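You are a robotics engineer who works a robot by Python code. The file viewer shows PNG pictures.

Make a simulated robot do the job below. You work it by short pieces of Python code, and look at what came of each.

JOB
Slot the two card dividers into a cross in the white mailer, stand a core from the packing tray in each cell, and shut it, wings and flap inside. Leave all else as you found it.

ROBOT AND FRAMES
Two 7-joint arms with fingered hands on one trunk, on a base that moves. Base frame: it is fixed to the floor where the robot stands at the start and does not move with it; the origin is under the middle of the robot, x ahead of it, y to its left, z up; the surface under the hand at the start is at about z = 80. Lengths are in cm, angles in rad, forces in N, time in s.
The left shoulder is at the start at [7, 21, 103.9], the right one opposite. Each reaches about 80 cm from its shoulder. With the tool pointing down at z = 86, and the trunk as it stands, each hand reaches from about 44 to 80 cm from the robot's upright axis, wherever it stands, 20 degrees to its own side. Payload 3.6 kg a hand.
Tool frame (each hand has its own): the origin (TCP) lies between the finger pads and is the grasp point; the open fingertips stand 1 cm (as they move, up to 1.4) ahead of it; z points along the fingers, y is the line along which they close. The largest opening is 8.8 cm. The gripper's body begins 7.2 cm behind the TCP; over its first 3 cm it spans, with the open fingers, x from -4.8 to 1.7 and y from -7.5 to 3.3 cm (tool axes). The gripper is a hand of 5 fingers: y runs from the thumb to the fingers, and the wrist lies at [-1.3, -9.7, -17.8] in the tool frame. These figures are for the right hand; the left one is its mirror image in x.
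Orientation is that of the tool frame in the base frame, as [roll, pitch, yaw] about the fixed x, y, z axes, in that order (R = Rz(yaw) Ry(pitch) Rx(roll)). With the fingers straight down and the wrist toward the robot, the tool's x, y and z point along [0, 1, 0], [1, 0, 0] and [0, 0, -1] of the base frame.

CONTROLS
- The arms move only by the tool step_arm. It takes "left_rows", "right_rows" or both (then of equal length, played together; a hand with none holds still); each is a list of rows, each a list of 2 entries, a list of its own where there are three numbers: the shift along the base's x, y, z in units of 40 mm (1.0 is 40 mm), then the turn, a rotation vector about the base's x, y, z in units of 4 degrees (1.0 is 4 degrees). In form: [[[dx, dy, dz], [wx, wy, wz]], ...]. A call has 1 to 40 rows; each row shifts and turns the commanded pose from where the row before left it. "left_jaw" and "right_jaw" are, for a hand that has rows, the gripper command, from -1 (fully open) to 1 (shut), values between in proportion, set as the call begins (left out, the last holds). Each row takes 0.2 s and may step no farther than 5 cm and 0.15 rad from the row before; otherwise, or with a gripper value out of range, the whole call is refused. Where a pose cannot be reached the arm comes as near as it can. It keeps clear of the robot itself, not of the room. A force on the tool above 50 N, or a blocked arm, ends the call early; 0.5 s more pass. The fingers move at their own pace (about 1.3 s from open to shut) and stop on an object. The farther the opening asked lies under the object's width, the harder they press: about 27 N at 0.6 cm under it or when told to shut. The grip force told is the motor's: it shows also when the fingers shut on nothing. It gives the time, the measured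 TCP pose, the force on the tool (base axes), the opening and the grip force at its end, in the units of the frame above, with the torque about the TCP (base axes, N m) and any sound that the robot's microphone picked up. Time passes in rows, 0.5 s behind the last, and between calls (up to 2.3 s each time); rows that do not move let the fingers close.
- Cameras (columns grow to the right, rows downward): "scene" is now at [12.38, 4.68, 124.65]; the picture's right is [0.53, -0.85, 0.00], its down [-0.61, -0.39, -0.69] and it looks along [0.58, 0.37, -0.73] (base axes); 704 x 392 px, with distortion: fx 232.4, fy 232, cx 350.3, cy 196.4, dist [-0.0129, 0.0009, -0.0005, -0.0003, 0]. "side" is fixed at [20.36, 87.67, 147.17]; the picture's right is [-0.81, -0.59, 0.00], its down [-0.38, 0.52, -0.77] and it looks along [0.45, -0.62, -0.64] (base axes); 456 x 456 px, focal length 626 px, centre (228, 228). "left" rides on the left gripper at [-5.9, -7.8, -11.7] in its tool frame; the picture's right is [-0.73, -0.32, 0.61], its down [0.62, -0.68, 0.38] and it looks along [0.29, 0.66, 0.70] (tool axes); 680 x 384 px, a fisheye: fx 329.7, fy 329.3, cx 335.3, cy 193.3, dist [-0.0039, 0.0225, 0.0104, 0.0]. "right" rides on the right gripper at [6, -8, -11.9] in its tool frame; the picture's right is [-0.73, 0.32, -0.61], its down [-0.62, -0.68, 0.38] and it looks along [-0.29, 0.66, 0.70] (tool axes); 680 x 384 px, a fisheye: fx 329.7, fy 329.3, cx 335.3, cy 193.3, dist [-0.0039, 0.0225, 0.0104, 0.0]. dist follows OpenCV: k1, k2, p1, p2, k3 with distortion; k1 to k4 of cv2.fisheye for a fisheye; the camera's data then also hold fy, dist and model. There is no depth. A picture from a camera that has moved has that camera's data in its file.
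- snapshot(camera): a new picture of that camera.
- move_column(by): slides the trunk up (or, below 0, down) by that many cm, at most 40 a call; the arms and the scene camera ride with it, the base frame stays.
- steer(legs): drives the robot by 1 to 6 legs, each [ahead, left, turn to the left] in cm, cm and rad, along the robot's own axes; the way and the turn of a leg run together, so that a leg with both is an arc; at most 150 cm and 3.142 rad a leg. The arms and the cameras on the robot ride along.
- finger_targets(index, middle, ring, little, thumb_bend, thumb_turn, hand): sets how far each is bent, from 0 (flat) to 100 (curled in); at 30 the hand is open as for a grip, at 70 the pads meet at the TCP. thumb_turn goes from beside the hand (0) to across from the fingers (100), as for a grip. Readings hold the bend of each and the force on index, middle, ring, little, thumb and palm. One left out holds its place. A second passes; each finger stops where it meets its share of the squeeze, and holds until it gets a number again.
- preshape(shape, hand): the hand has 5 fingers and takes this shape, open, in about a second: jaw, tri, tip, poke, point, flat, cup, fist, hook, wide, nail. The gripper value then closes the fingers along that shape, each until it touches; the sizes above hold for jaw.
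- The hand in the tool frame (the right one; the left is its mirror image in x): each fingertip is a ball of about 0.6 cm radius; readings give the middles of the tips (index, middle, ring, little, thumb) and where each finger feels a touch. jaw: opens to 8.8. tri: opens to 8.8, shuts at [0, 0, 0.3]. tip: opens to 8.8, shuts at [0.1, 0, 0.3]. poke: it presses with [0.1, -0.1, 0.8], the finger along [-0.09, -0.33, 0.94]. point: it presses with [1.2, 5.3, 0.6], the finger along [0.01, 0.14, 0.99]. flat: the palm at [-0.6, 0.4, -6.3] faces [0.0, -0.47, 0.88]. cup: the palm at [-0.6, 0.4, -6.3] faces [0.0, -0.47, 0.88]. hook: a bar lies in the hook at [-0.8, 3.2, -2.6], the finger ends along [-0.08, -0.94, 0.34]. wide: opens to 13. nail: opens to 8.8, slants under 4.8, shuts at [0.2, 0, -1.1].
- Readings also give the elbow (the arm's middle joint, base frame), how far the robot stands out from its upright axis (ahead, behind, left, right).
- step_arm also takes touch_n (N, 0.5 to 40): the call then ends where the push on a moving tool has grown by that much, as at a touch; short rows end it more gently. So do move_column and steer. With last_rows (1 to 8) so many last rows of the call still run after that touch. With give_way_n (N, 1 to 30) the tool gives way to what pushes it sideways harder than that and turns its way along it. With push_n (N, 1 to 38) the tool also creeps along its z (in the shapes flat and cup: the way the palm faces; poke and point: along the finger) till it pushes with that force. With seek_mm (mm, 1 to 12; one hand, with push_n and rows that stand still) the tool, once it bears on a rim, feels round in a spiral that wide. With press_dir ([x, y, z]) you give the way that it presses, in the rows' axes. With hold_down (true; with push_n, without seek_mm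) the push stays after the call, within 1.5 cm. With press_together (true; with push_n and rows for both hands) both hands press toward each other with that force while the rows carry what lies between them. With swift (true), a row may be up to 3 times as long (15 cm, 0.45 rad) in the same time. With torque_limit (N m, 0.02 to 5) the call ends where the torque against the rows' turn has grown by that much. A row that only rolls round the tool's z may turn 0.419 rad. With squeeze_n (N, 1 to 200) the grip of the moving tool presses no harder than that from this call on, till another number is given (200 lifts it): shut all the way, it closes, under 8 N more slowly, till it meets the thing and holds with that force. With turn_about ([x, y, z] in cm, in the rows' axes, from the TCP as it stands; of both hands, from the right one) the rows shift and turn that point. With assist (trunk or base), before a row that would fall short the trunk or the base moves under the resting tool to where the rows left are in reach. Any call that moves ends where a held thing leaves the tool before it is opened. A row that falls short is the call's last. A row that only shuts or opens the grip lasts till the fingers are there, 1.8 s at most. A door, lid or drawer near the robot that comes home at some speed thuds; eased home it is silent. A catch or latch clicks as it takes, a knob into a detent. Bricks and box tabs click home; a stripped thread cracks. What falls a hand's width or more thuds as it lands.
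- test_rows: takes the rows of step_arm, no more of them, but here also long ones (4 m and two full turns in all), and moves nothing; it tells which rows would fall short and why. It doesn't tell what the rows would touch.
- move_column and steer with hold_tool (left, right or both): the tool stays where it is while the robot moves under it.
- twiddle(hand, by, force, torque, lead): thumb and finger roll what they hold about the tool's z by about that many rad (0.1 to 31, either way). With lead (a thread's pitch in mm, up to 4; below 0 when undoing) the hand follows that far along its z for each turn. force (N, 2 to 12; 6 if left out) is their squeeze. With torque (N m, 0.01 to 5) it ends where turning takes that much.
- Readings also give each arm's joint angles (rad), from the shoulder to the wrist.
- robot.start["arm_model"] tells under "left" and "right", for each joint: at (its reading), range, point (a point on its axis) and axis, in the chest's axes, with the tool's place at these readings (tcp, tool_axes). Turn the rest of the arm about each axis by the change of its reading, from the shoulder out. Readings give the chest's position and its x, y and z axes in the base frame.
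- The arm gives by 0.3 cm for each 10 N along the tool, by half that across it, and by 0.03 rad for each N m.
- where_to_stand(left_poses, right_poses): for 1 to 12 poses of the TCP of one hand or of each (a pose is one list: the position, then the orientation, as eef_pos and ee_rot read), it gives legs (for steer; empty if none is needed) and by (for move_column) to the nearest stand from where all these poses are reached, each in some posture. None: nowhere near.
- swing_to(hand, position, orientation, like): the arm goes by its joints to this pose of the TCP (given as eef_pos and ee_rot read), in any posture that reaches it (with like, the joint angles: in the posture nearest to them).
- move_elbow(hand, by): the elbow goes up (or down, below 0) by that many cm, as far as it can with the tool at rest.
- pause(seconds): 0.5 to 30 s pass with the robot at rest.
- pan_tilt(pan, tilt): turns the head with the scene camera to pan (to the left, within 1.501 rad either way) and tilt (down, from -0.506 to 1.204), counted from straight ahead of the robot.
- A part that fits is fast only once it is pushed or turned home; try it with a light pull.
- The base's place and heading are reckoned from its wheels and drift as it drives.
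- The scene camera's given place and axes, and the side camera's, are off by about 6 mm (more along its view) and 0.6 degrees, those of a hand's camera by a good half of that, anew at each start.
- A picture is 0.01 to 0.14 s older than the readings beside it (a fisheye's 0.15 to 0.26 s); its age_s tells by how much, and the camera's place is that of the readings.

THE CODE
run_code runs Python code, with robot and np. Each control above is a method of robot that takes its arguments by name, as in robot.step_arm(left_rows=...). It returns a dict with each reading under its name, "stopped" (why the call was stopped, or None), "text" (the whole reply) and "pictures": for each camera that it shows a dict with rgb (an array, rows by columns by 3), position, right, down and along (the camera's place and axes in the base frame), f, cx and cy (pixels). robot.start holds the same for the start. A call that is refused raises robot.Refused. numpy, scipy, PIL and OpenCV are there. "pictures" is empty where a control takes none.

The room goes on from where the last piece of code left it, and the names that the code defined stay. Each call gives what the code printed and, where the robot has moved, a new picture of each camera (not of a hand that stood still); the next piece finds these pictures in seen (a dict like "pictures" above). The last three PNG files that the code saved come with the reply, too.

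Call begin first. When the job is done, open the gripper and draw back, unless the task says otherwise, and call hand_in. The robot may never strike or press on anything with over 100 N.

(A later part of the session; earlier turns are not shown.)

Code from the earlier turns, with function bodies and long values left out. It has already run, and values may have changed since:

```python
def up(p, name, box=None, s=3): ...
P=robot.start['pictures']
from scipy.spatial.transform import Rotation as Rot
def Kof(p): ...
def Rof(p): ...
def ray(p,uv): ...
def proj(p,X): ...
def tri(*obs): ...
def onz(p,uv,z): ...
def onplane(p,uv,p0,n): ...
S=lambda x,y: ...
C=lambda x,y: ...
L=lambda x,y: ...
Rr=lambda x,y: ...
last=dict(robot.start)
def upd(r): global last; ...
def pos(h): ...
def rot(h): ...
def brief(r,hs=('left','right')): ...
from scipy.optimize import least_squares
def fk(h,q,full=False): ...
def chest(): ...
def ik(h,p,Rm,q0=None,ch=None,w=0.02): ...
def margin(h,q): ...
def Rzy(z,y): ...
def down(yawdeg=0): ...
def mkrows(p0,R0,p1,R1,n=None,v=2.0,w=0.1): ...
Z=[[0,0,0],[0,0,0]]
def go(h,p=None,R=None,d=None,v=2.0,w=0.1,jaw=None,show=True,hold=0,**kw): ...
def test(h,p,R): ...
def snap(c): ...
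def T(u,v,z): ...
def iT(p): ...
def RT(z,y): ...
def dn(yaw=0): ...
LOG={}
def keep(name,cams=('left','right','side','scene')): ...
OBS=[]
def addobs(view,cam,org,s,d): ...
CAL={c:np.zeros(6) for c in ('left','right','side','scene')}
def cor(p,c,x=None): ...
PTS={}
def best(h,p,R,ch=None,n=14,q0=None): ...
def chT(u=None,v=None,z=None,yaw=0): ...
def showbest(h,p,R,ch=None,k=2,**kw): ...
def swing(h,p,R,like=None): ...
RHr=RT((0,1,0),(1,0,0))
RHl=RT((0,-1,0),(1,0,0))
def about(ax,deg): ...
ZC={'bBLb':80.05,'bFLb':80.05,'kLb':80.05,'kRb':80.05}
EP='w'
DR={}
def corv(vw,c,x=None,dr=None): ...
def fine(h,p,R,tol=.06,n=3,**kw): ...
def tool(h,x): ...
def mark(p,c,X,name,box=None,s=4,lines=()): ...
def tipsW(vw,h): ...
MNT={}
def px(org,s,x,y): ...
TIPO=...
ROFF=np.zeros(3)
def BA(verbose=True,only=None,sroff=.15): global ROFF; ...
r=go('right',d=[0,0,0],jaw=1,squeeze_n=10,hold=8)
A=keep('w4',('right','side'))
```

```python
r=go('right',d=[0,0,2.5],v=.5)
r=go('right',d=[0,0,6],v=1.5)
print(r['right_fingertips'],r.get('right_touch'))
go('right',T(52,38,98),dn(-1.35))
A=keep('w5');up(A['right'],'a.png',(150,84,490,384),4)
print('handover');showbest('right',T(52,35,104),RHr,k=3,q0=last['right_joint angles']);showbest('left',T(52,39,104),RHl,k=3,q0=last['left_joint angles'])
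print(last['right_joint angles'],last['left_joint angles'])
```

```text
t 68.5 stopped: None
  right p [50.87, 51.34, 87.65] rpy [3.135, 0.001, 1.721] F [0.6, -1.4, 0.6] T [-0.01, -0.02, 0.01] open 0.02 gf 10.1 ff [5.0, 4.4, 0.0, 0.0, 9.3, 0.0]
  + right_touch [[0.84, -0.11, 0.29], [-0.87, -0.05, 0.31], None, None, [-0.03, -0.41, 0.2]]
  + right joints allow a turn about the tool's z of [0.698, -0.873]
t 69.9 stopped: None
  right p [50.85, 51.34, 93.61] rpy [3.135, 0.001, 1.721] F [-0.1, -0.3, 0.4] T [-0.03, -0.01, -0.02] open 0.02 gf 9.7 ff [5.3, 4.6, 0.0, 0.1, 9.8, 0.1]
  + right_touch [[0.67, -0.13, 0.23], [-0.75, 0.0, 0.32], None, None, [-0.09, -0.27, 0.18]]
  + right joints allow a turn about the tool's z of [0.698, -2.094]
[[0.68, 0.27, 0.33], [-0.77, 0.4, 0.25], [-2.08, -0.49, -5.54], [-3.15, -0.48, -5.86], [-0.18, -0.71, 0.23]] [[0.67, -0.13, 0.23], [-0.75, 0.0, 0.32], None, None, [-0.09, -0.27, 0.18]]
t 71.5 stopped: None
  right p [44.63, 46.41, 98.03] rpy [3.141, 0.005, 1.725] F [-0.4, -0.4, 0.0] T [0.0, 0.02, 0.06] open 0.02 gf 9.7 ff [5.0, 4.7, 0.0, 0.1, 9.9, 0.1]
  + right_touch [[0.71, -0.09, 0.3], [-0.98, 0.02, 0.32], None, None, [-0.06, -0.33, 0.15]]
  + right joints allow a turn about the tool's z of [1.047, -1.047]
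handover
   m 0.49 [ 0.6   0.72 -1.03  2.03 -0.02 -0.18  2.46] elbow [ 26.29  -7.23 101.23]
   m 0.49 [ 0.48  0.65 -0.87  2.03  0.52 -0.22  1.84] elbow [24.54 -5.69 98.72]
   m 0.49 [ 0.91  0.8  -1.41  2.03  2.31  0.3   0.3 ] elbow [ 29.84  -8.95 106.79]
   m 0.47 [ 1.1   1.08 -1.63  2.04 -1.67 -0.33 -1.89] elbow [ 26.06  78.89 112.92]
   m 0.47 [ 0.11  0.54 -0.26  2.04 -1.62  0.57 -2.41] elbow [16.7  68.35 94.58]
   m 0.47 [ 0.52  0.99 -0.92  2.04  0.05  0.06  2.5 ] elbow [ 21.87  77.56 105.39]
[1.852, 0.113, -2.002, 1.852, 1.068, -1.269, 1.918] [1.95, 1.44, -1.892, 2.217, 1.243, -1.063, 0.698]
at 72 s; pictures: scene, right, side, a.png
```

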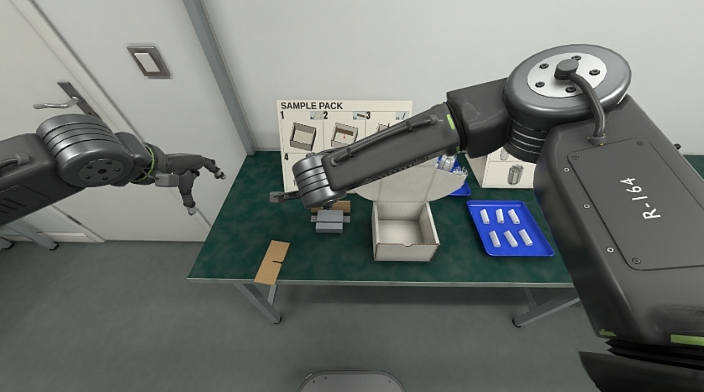

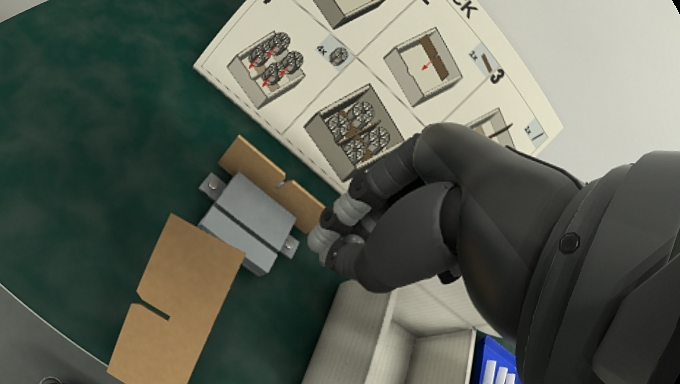

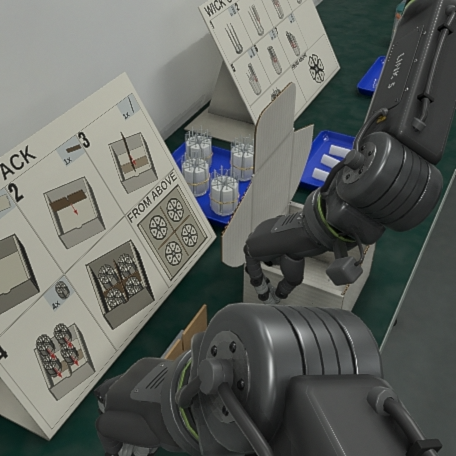

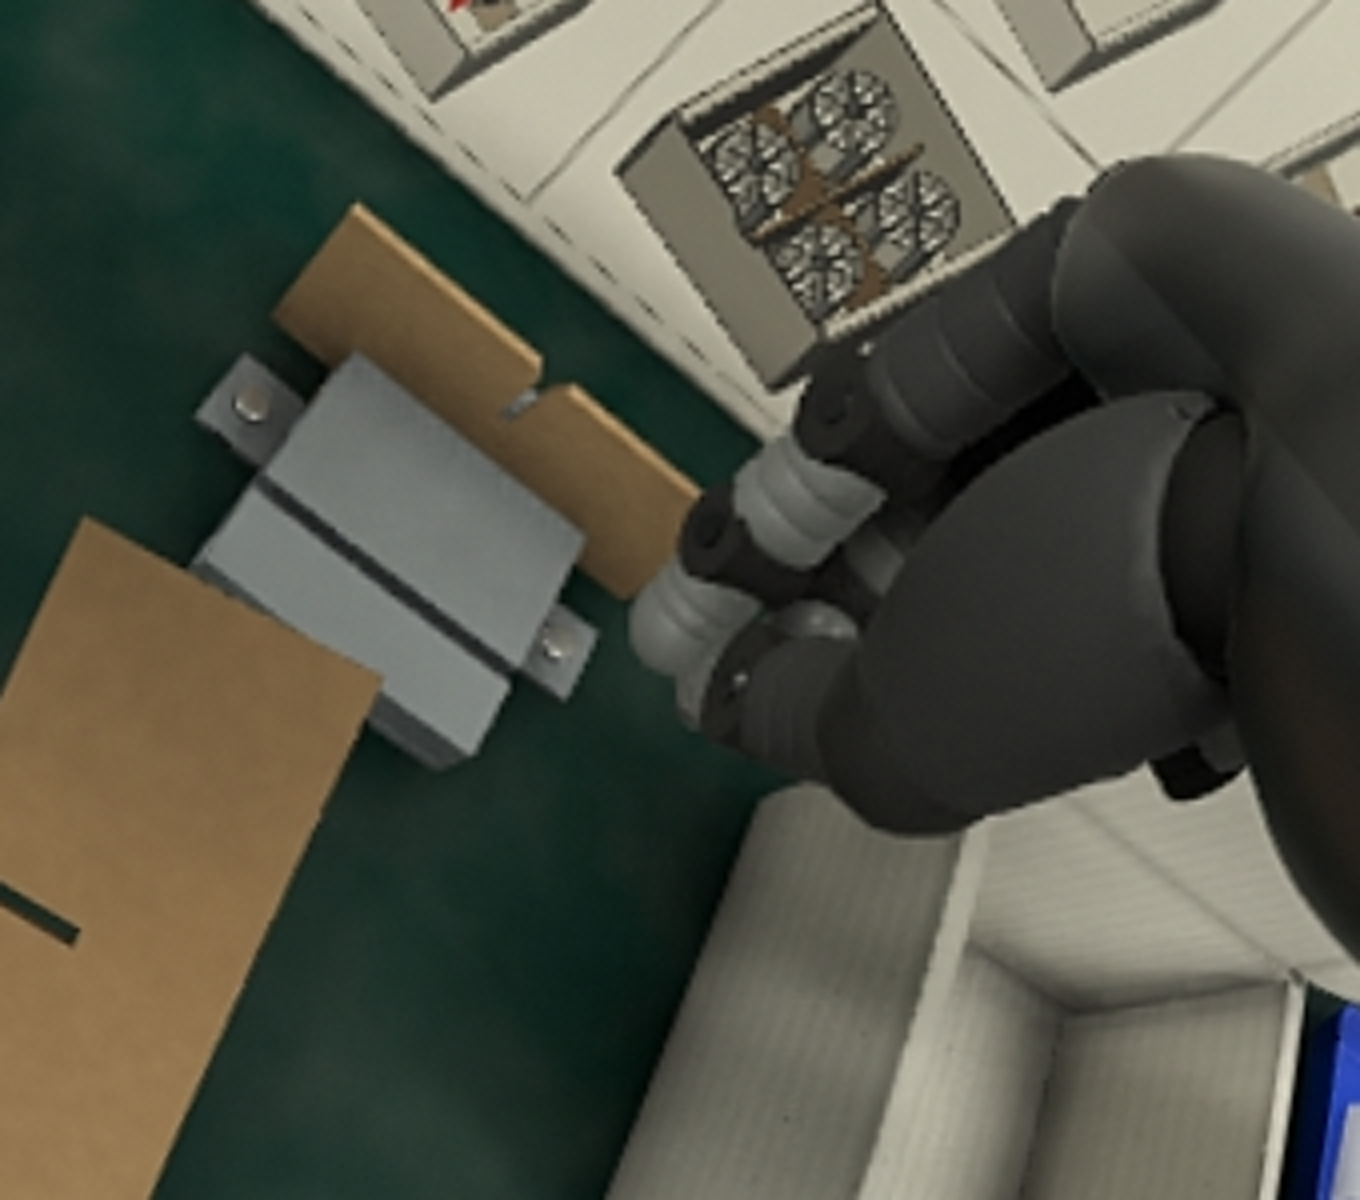

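```python
B={c:snap(c) for c in ('scene','right','left','side')}
up(B['scene'],'a.png',(220,170,380,310),8);up(B['right'],'b.png',s=2);up(B['left'],'c.png',s=2)
print(np.abs(B['right']['rgb'].astype(int)-A['right']['rgb']).mean())
print(iT(tri((cor(B['right'],'right'),(171,213)),(B['scene'],(272,240)))[0]),tri((cor(B['right'],'right'),(171,213)),(B['scene'],(272,240)))[1])
print(iT(tri((cor(B['right'],'right'),(245,254)),(B['scene'],(290,242)))[0]),tri((cor(B['right'],'right'),(245,254)),(B['scene'],(290,242)))[1])
print(iT(tri((cor(B['right'],'right'),(107,371)),(B['scene'],(254,282)))[0]),tri((cor(B['right'],'right'),(107,371)),(B['scene'],(254,282)))[1])
print(r['text'])
```

```text
2.647621783088235
[ 43.32  45.85 103.13] [3.29 3.29]
[ 43.68  43.42 102.29] [3.26 3.26]
[38.62 47.31 95.55] [5.43 5.43]
clock: 69.9
left_eef_pos: [38.62, 70.03, 105.08]
left_ee_rot: [-3.141, 0.0, 1.571]
left_force: [0.2, 0.3, -0.2]
left_wrist_torque: [-0.01, 0.03, 0.01]
left_opening: 8.27
left_grip_force: 0.1
left_shape: tri
left_bend: [30.0, 30.0, 95.0, 96.0, 34.0, 97.0]
left_finger forces: [0.0, 0.1, 0.1, 0.0, 0.1, 0.0]
left_fingertips: [[-0.71, 4.88, 0.21], [0.71, 4.93, 0.28], [2.19, -0.62, -4.61], [2.98, -0.7, -5.28], [-0.02, -5.01, 0.09]]
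left_joint angles: [1.943, 1.442, -1.897, 2.22, 1.23, -1.054, 0.705]
left_elbow: [2.82, 85.05, 122.64]
right_eef_pos: [50.85, 51.34, 93.61]
right_ee_rot: [3.135, 0.001, 1.721]
right_force: [-0.1, -0.3, 0.4]
right_wrist_torque: [-0.03, -0.01, -0.02]
right_opening: 0.02
right_grip_force: 9.7
right_shape: tri
right_bend: [70.0, 71.0, 100.0, 100.0, 69.0, 100.0]
right_finger forces: [5.3, 4.6, 0.0, 0.1, 9.8, 0.1]
right_fingertips: [[0.68, 0.27, 0.33], [-0.77, 0.4, 0.25], [-2.08, -0.49, -5.54], [-3.15, -0.48, -5.86], [-0.18, -0.71, 0.23]]
right_touch: [[0.67, -0.13, 0.23], [-0.75, 0.0, 0.32], -, -, [-0.09, -0.27, 0.18]]
right_joint angles: [1.543, 0.017, -1.848, 1.431, 0.897, -1.271, 1.644]
right_elbow: [38.57, 20.25, 119.29]
right joints allow a turn about the tool's z of: [0.698, -2.094]
trunk travel left (down, up): [-74.5, 19.5]
robot x, y, heading: [-1.69, 31.92, 0.175]
stands out: [58.8, 26.7, 58.1, 26.8]
chest position: [-1.33, 32.43, 121.0]
chest axes: [[0.9848, 0.1737, -0.0027], [-0.1737, 0.9848, -0.0017], [0.0024, 0.0021, 1.0]]
head pan, tilt: [0.002, 0.85]
at 72 s; pictures: a.png, b.png, c.png
```

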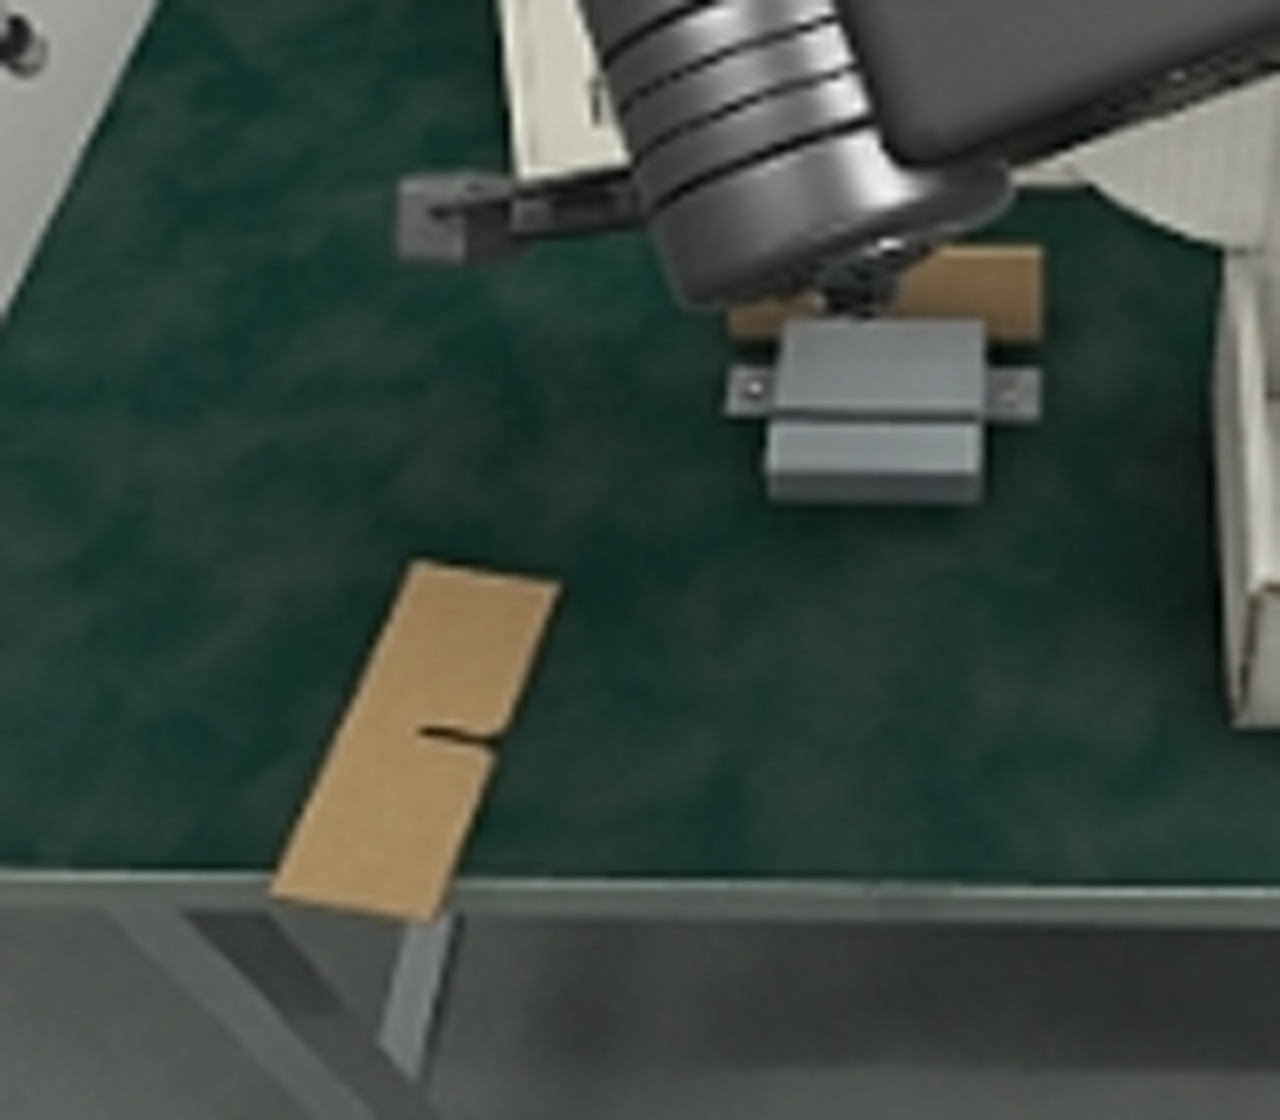

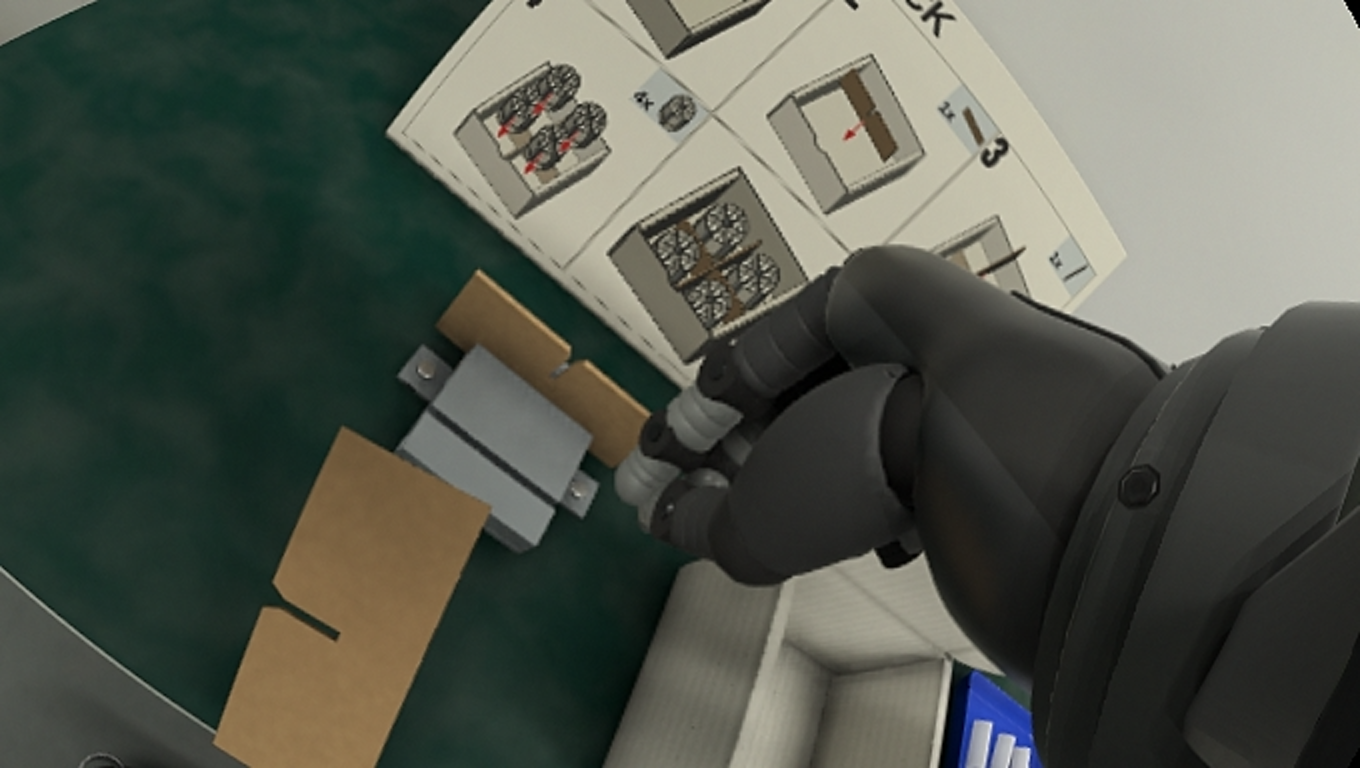

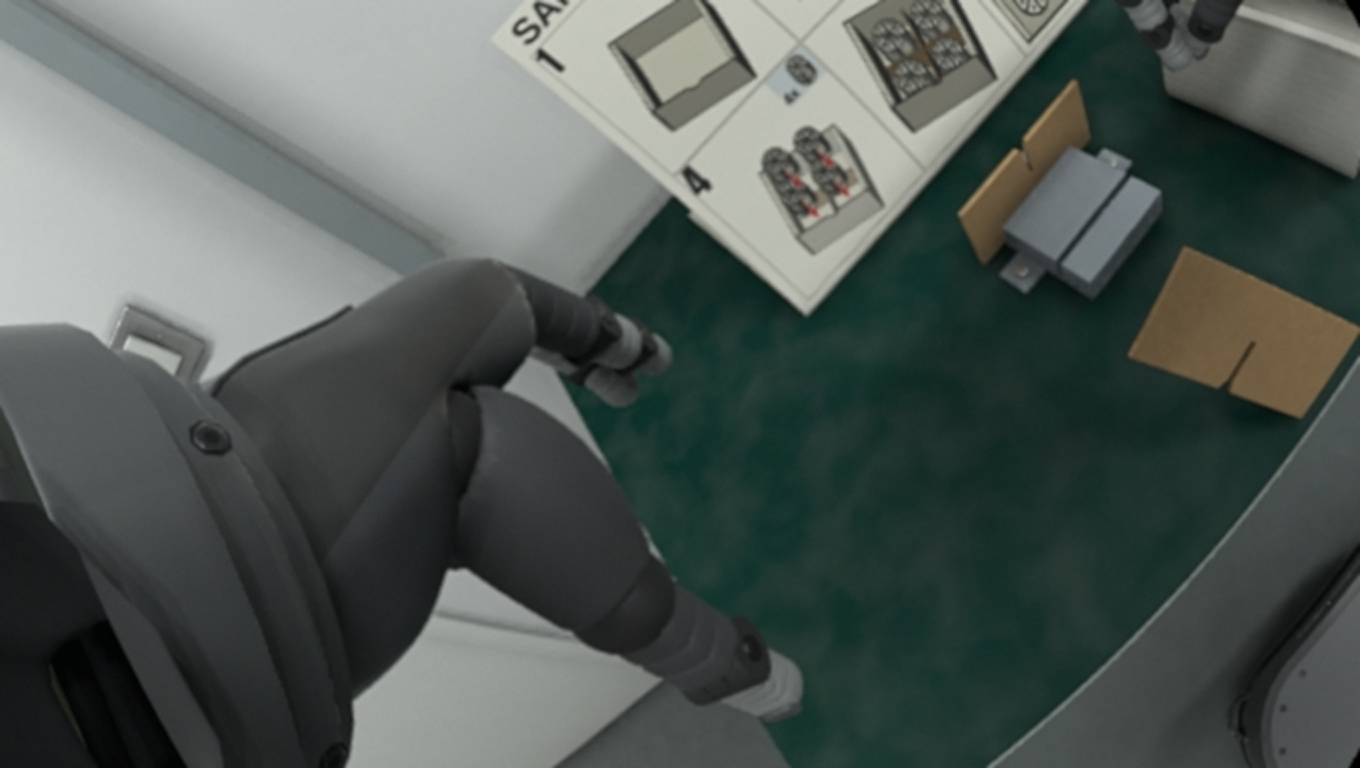

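```python
print({c:B[c]['age_s'] for c in B})
r=upd(robot.pause(seconds=1.5));brief(r)
B=keep('w6')
up(B['scene'],'a.png',s=2);up(B['right'],'b.png',s=2);up(B['left'],'c.png',s=2)
```

```text
{'scene': 0.029, 'right': 0.244, 'left': 0.229, 'side': 0.046}
t 73.6 stopped: None
  left p [38.45, 69.97, 105.06] rpy [-3.141, 0.0, 1.571] F [0.6, 0.3, 0.4] T [0.02, -0.01, 0.03] open 8.27 gf 0.0 ff [0.0, 0.1, 0.0, 0.0, 0.1, 0.0]
  right p [44.64, 46.38, 97.98] rpy [-3.14, 0.005, 1.725] F [0.2, -0.1, -0.2] T [-0.04, -0.01, 0.02] open 0.02 gf 9.5 ff [0.0, 0.1, 0.1, 0.0, 0.0, 0.1]
  + left_mean force [0.03, 0.14, 0.07]
  + right_mean force [-0.09, 0.05, -0.28]
at 74 s; pictures: scene, side, a.png, b.png, c.png
```

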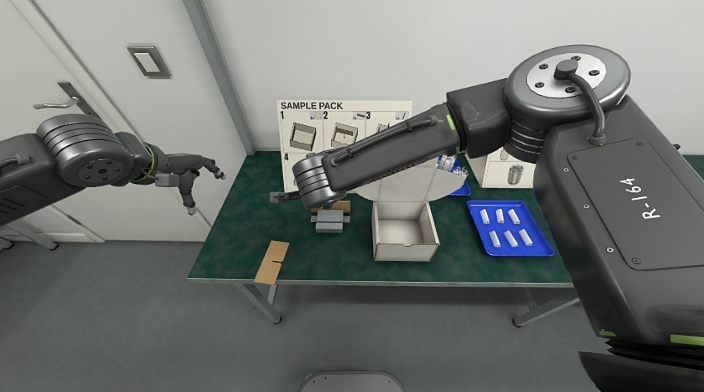

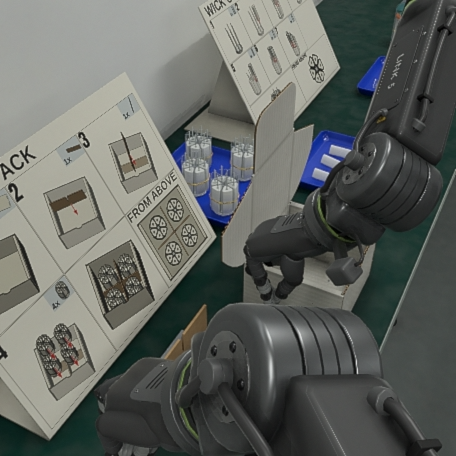

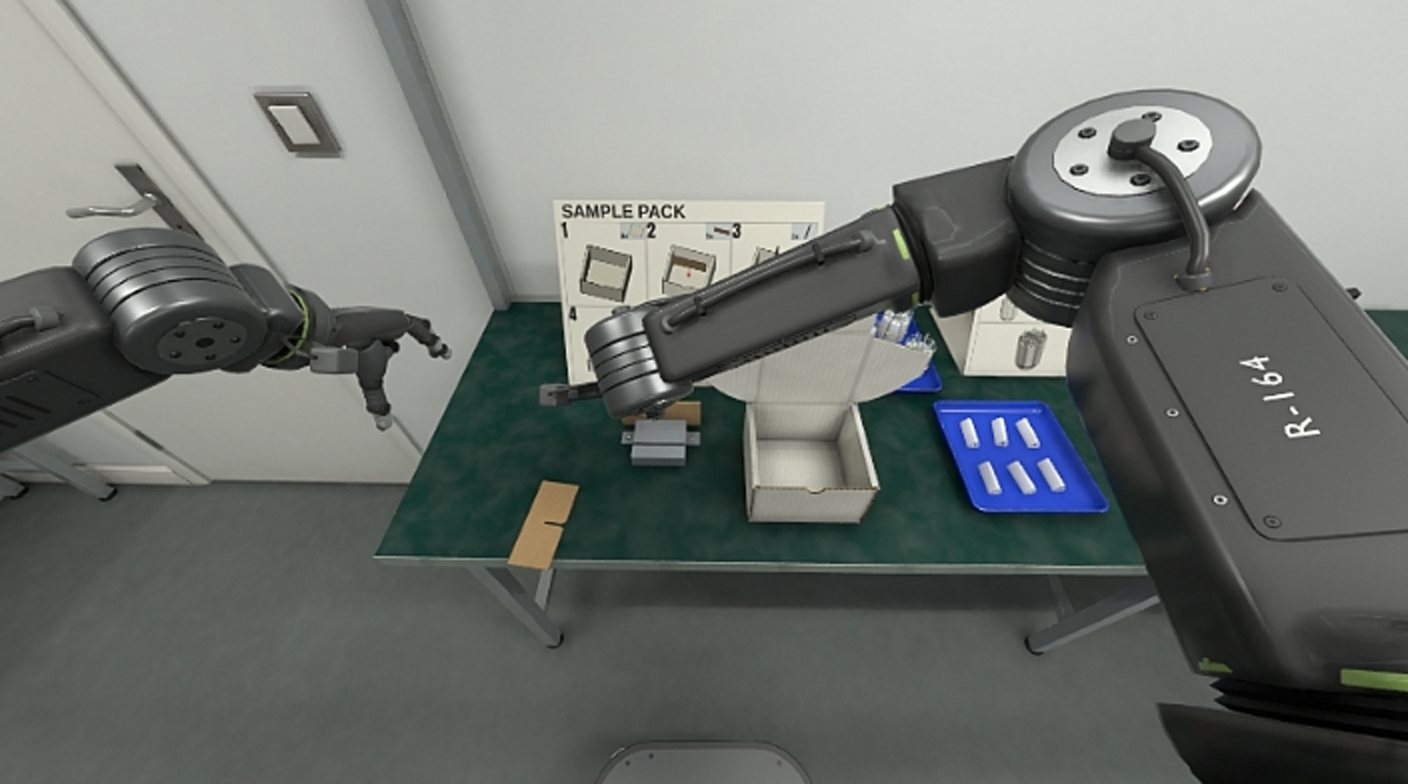

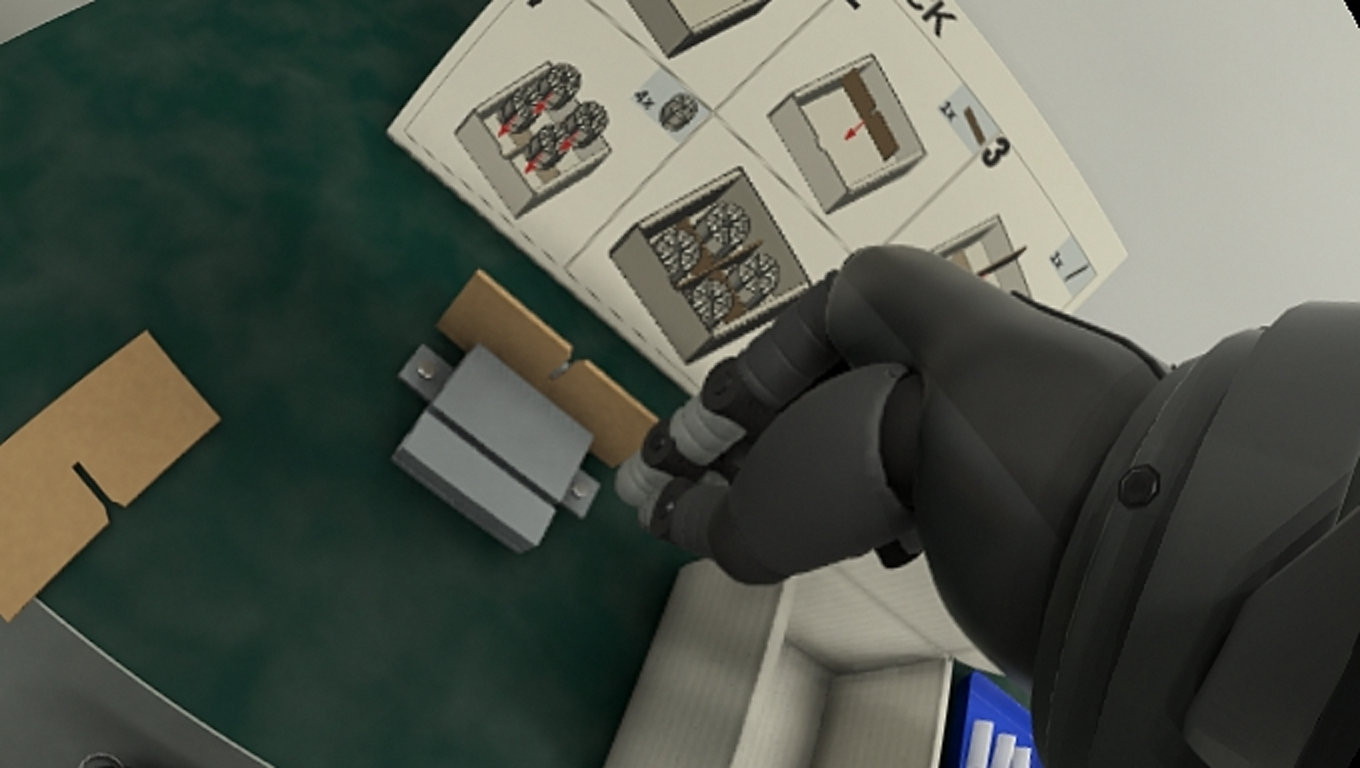

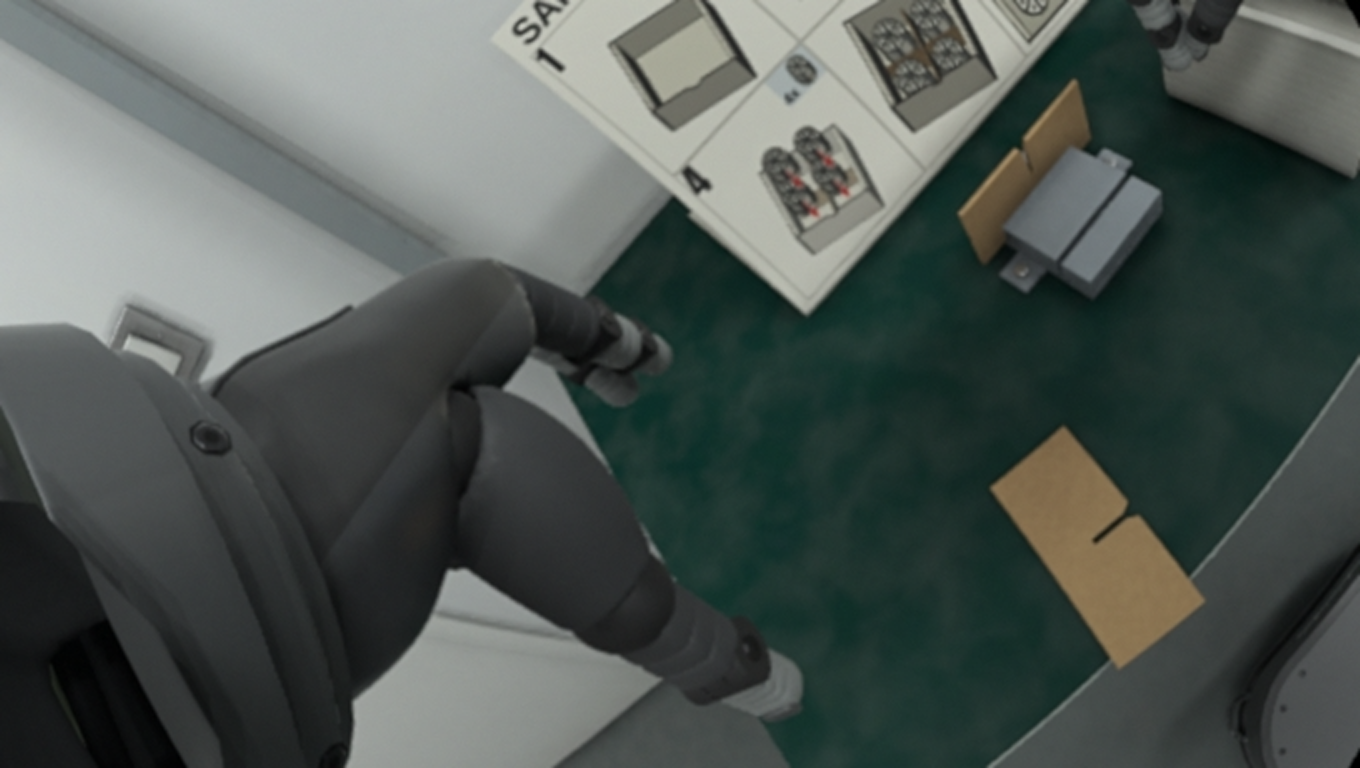

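```python
pl=cor(B['left'],'left');pr=cor(B['right'],'right')
cs=[(990,488),(1064,426),(1206,600),(1121,669),(1094,541)]
CF=np.array([iT(onz(pl,px((0,0),2,*q),80.35)) for q in cs]);print(CF)
print([np.linalg.norm(CF[i]-CF[(i+1)%4]) for i in range(4)])
print([iT(onz(pr,px((0,0),2,*q),80.35)) for q in [(147,330),(221,419),(8,622),(76,464)]])
print('edge',[iT(onz(pl,px((0,0),2,*q),80.05)) for q in [(1358,359),(1280,475),(1195,576),(1108,662),(990,767)]])
print('edge',[iT(onz(pr,px((0,0),2,*q),80.05)) for q in [(37,599),(150,686),(275,767)]])
for a in (20,35,45):
    Rp=RT((np.cos(np.radians(a)),-np.sin(np.radians(a)),0),(0,0,1))
    for z in (108,121):
        print('pick',a,z);showbest('left',T(39,54,80.2),Rp,chT(z=z),n=8,k=2)
    Rs=RT((np.cos(np.radians(a)),0,-np.sin(np.radians(a))),(0,-1,0))
    for z in (108,121):
        print('slot',a,z);showbest('left',T(59.6,38.8,87),Rs,chT(z=z),n=8,k=2)
```

```text
[[53.28 55.78 80.35]
 [52.43 50.3  80.35]
 [40.15 52.13 80.35]
 [40.89 57.55 80.35]
 [46.72 53.93 80.35]]
[np.float64(5.536364859896387), np.float64(12.410353524235028), np.float64(5.475491989930359), np.float64(12.514471990113753)]
[array([53.5 , 55.45, 80.35]), array([52.62, 49.99, 80.35]), array([40.31, 51.89, 80.35]), array([46.92, 53.67, 80.35])]
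edge [array([41.39, 36.63, 80.05]), array([41.28, 44.65, 80.05]), array([41.41, 51.59, 80.05]), array([41.64, 57.79, 80.05]), array([41.66, 65.96, 80.05])]
edge [array([41.7 , 51.57, 80.05]), array([41.64, 45.92, 80.05]), array([41.56, 39.97, 80.05])]
pick 20 108
   m 0.40 [-0.63  0.29  0.03  1.88  0.    1.01  0.32] elbow [-3.92 62.11 82.63]
   m 0.15 [-0.43  0.89 -0.6   1.88 -2.38 -1.27  2.8 ] elbow [ 4.8  76.02 88.36]
pick 20 121
   m 0.00 [-0.37  0.26 -0.11  1.22  0.    1.41  0.25] elbow [ 2.99 60.68 92.25]
slot 20 108
   m 0.44 [ 1.    0.86 -1.37  2.08  0.04 -0.56 -0.18] elbow [30.04 74.47 96.42]
   m 0.31 [ 0.22  0.21 -0.3   2.08 -2.55  0.94  1.56] elbow [20.39 58.62 79.15]
slot 20 121
   m 0.73 [ 0.41  0.63 -0.94  1.78  0.03 -0.3  -0.66] elbow [23.12 69.37 97.76]
   m 0.50 [ 0.04  0.1  -0.23  1.78  0.81 -0.65 -2.07] elbow [15.14 55.47 90.55]
pick 35 108
   m 0.30 [-0.56  0.44  0.02  1.8  -0.06  1.11  0.56] elbow [-1.31 66.18 82.99]
   m 0.17 [-0.49  0.04  0.35  1.8   2.58 -1.25 -2.14] elbow [-0.83 55.32 79.67]
pick 35 121
   none
slot 35 108
   m 0.48 [ 1.71  0.78 -2.07  2.04  0.17 -0.46  0.35] elbow [ 34.61  72.94 109.81]
   m 0.48 [ 1.35  0.85 -1.64  2.04  0.48 -0.55 -0.17] elbow [ 32.86  74.33 102.96]
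slot 35 121
   m 0.71 [ 0.65  0.7  -1.12  1.8   0.44 -0.47 -0.68] elbow [ 27.25  70.89 101.71]
   m 0.57 [ 1.31  0.71 -2.    1.8  -0.34 -0.43  0.61] elbow [ 35.01  71.03 113.49]
pick 45 108
   m 0.21 [-0.49  0.6  -0.08  1.73  0.    1.2   0.61] elbow [ 1.59 70.25 84.21]
   m 0.08 [-0.4   0.89 -0.41  1.73 -2.78 -1.26 -2.85] elbow [ 5.69 76.15 88.25]
pick 45 121
   none
slot 45 108
   m 0.54 [ 0.99  0.77 -1.11  1.97 -2.22  0.82  2.46] elbow [31.82 72.53 96.06]
   m 0.54 [ 0.94  0.75 -1.04  1.97  0.91 -0.86 -0.72] elbow [31.54 72.11 94.95]
slot 45 121
   m 0.75 [ 1.23  0.73 -1.79  1.77  0.39 -0.36 -0.06] elbow [ 34.12  71.54 112.07]
   m 0.75 [ 0.64  0.65 -1.    1.77  0.77 -0.65 -0.91] elbow [ 27.78  69.71 101.12]
at 74 s; pictures: none, as the robot has not moved
```

```python
go('right',T(46,30,108),dn(),jaw=-1,squeeze_n=4)
go('right',T(46,2,122),dn())
cc=CF[:4].mean(0);La=np.arctan2(*((CF[0]+CF[1]-CF[2]-CF[3])[[1,0]]));print(cc,np.degrees(La))
Ld=np.array([np.cos(La),np.sin(La),0]);Sd=np.array([np.sin(La),-np.cos(La),0])
tp=cc+1.9*Ld-0.8*Sd
go('left',T(tp[0],tp[1],90),dn(np.degrees(La)),jaw=.3)
go('left',T(tp[0],tp[1],82.6),dn(np.degrees(La)))
r=go('left',T(tp[0],tp[1],80.8),dn(np.degrees(La)),v=.25,touch_n=2.5)
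print(iT(pos('left')),r.get('left_touch'),r['left_fingertips'],r['left_joint angles'])
```

```text
t 76.2 stopped: None
  right p [40.08, 37.46, 108.09] rpy [3.14, -0.007, 1.742] F [0.4, 0.1, -0.9] T [-0.01, 0.0, 0.02] open 8.21 gf 0.0 ff [0.1, 0.0, 0.0, 0.0, 0.0, 0.0]
  + right joints allow a turn about the tool's z of [1.571, -2.793]
t 80.0 stopped: None
  right p [44.85, 9.86, 121.91] rpy [3.141, 0.004, 1.743] F [0.4, 0.9, -0.1] T [-0.01, 0.03, 0.02] open 8.21 gf 0.0 ff [0.0, 0.0, 0.1, 0.1, 0.1, 0.1]
  + right joints allow a turn about the tool's z of [0.175, -1.396]
[46.69 53.94 80.35] -8.297438502402992
t 82.4 stopped: None
  left p [38.51, 61.99, 90.23] rpy [3.139, 0.003, 1.603] F [-0.4, 0.7, -1.3] T [0.01, -0.01, 0.0] open 3.1 gf 0.0 ff [0.1, 0.0, 0.0, 0.0, 0.0, 0.0]
  + left joints allow a turn about the tool's z of [0.524, -1.92]
t 83.8 stopped: None
  left p [38.38, 62.18, 82.54] rpy [-3.141, -0.003, 1.601] F [-0.5, 0.7, 0.0] T [-0.05, 0.0, -0.02] open 3.1 gf 0.0 ff [0.0, 0.0, 0.0, 0.0, 0.1, 0.0]
  + left joints allow a turn about the tool's z of [0.698, -1.745]
t 85.8 stopped: stopped in row 7 (left hand): the force on the tool changed by as much as was asked; the commanded pose now lies on the row's line, as far along as the tool got
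  left p [38.52, 62.06, 81.25] rpy [-3.141, 0.003, 1.599] F [0.1, 0.3, -0.4] T [0.01, -0.01, 0.02] open 3.17 gf 0.0 ff [0.0, 0.0, 0.1, 0.0, 0.0, 0.0]
  + left joints allow a turn about the tool's z of [0.698, -0.698]
  + stopped in row 7 (left hand) the force on the tool changed by as much as was asked; the commanded pose now lies on the row's line, as far along as the tool got
[48.71 54.43 81.25] None [[-0.69, 2.19, 0.3], [0.69, 2.19, 0.24], [2.19, -0.62, -4.61], [3.09, -0.7, -5.22], [0.06, -2.17, 0.21]] [1.297, 1.058, -2.044, 2.047, 0.288, -0.819, 1.508]
at 86 s; pictures: scene, right, left, side
```

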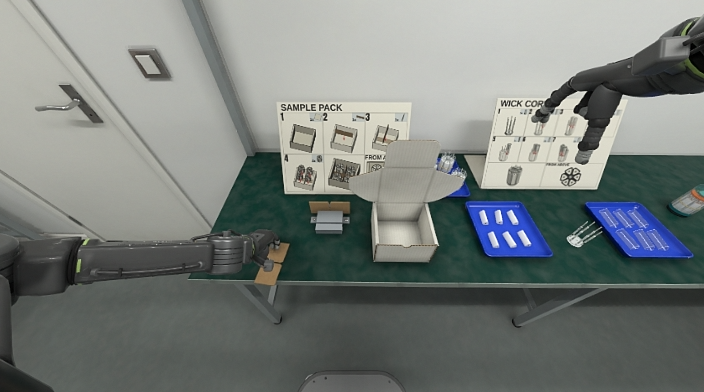

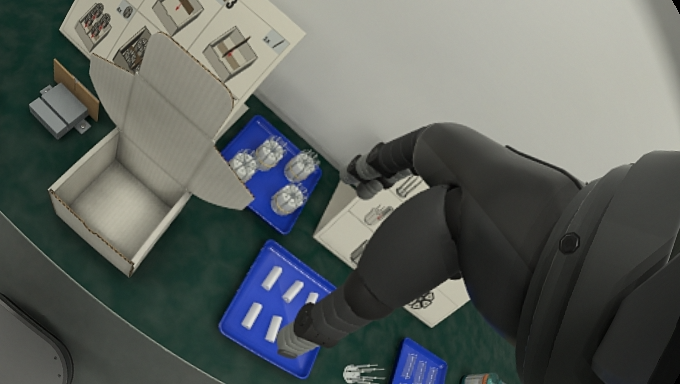

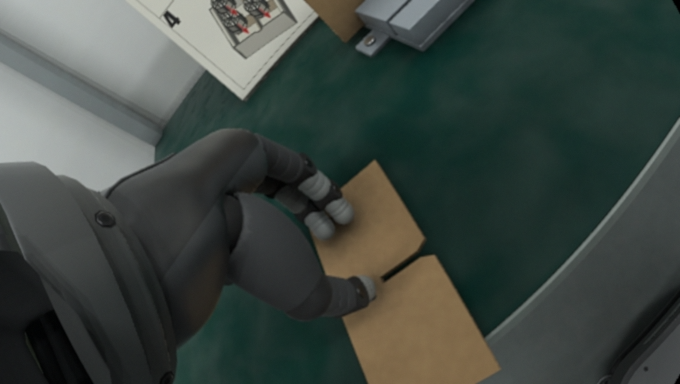

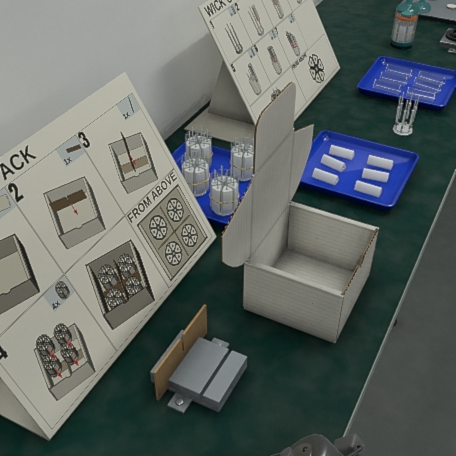

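```python
rows=[Z]*5+mkrows(pos('left'),rot('left'),pos('left')+T(-1.2,.3,0),dn(0),n=8)+[Z]*2
r=upd(robot.step_arm(left_rows=rows,push_n=2));brief(r,('left',));print(iT(pos('left')))
```

```text
t 89.2 stopped: None
  left p [37.39, 62.29, 81.25] rpy [-3.139, 0.002, 1.745] F [1.0, 0.4, 1.9] T [-0.01, -0.04, -0.02] open 3.1 gf 0.0 ff [1.8, 0.0, 0.0, 0.1, 0.2, 0.1]
  + left_mean force [0.42, 0.0, 2.56]
  + left_touch [[-1.05, 2.19, 0.94], None, None, None, None]
  + right_mean force [0.01, 0.11, 0.12]
  + left joints allow a turn about the tool's z of [0.873, -0.524]
[47.64 54.85 81.25]
at 89 s; pictures: scene, left, side
```

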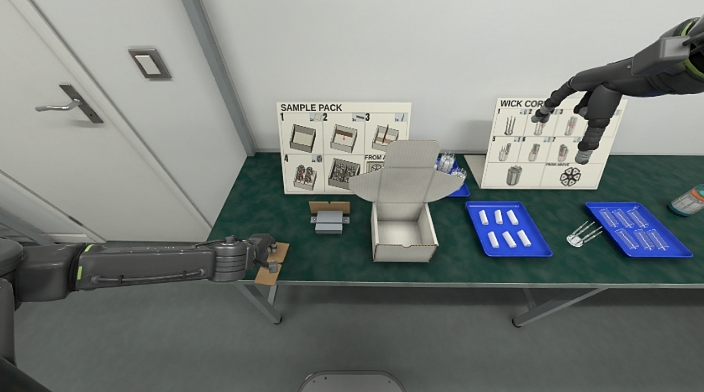

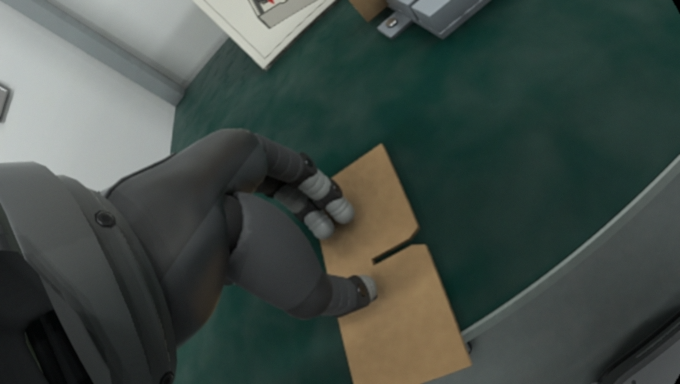

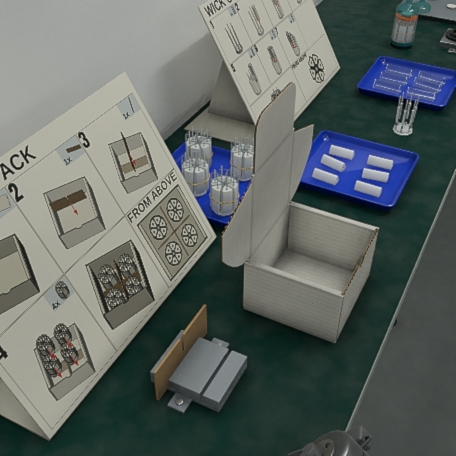

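```python
go('left',d=[0,0,2.5])
A=keep('w7',('left',));pl=cor(A['left'],'left')
Rt=about(T(*-Sd),12)*dn(np.degrees(La))
print('tool y',iT(Rt.apply([0,1,0])))
far=(CF[0]+CF[1])/2
tipc=far+1.4*Ld-0.5*Sd;tipc[2]=80.75
p=T(*tipc)-Rt.apply([0,2.19,.3])
go('left',p+[0,0,2],Rt)
r=go('left',p+[0,0,-.4],Rt,v=.25,touch_n=2.5)
print(iT(tool('left',[0,2.19,.3])),iT(tool('left',[0,-2.19,.3])))
mark(A['left'],'left',[T(*c) for c in CF],'a.png',(290,84,590,384),3)
```

```text
t 90.0 stopped: None
  left p [37.35, 62.23, 83.85] rpy [-3.139, 0.0, 1.746] F [0.0, -0.4, 0.3] T [-0.01, -0.02, -0.01] open 3.07 gf 0.0 ff [0.0, 0.0, 0.0, 0.0, 0.0, 0.1]
  + left joints allow a turn about the tool's z of [0.873, -1.571]
tool y [ 0.97 -0.14 -0.21]
t 91.1 stopped: None
  left p [41.97, 61.95, 83.12] rpy [-2.931, -0.002, 1.599] F [-0.4, 0.1, 0.8] T [0.03, 0.0, 0.03] open 3.07 gf 0.0 ff [0.0, 0.0, 0.1, 0.1, 0.0, 0.0]
  + left joints allow a turn about the tool's z of [0.349, -1.92]
t 93.4 stopped: None
  left p [42.35, 61.66, 81.39] rpy [-2.936, -0.002, 1.6] F [1.2, 0.6, 1.1] T [-0.03, -0.06, -0.01] open 3.08 gf 0.1 ff [1.6, 0.1, 0.1, 0.1, 0.0, 0.0]
  + left_touch [[-0.61, 2.2, 1.01], None, None, None, None]
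  + left joints allow a turn about the tool's z of [0.349, -1.92]
[54.47 53.07 80.65] [50.23 53.69 81.54]
at 93 s; pictures: scene, left, side, a.png
```

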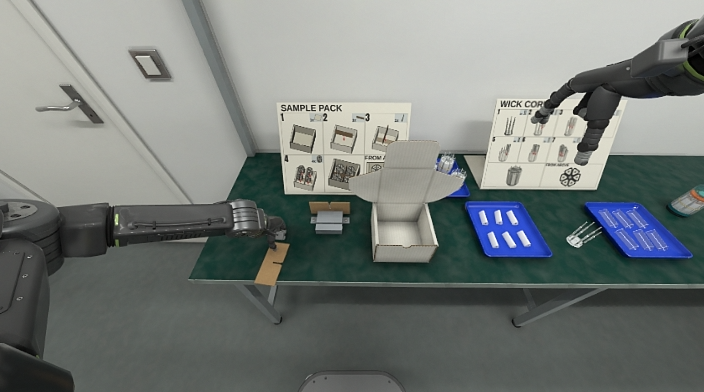

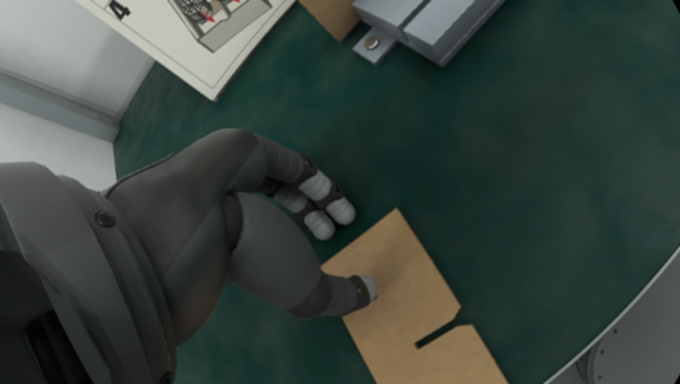

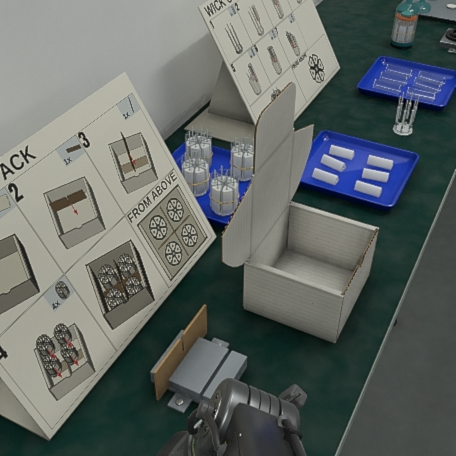

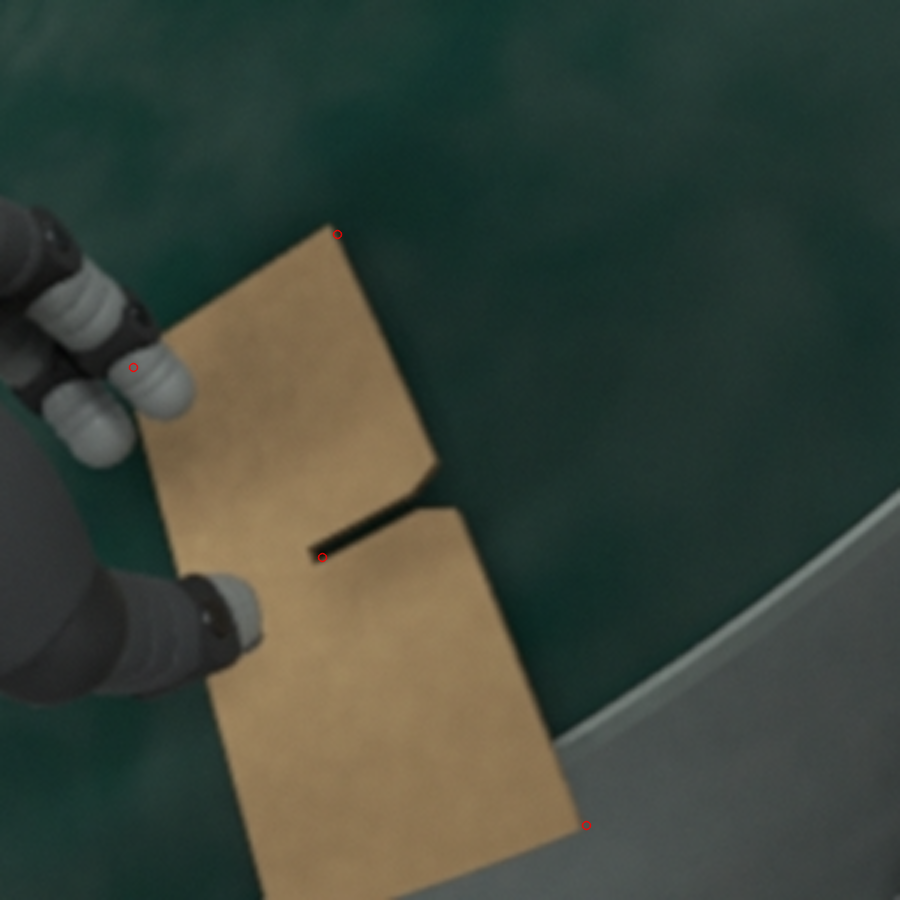

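```python
r=go('left',d=T(-2.3,.6,0),v=.25);print(iT(tool('left',[0,2.19,.3])))
A=keep('w8',('left','scene'));up(A['left'],'a.png',(290,84,590,384),3)
```

```text
t 95.9 stopped: None
  left p [39.87, 61.95, 81.4] rpy [-2.935, -0.002, 1.6] F [0.7, 0.2, 1.7] T [-0.02, -0.04, -0.04] open 3.08 gf 0.1 ff [1.5, 0.0, 0.0, 0.1, 0.0, 0.0]
  + left_touch [[-0.59, 2.15, 0.98], None, None, None, None]
  + left joints allow a turn about the tool's z of [0.524, -1.92]
[52.08 53.79 80.66]
at 96 s; pictures: scene, left, side, a.png
```

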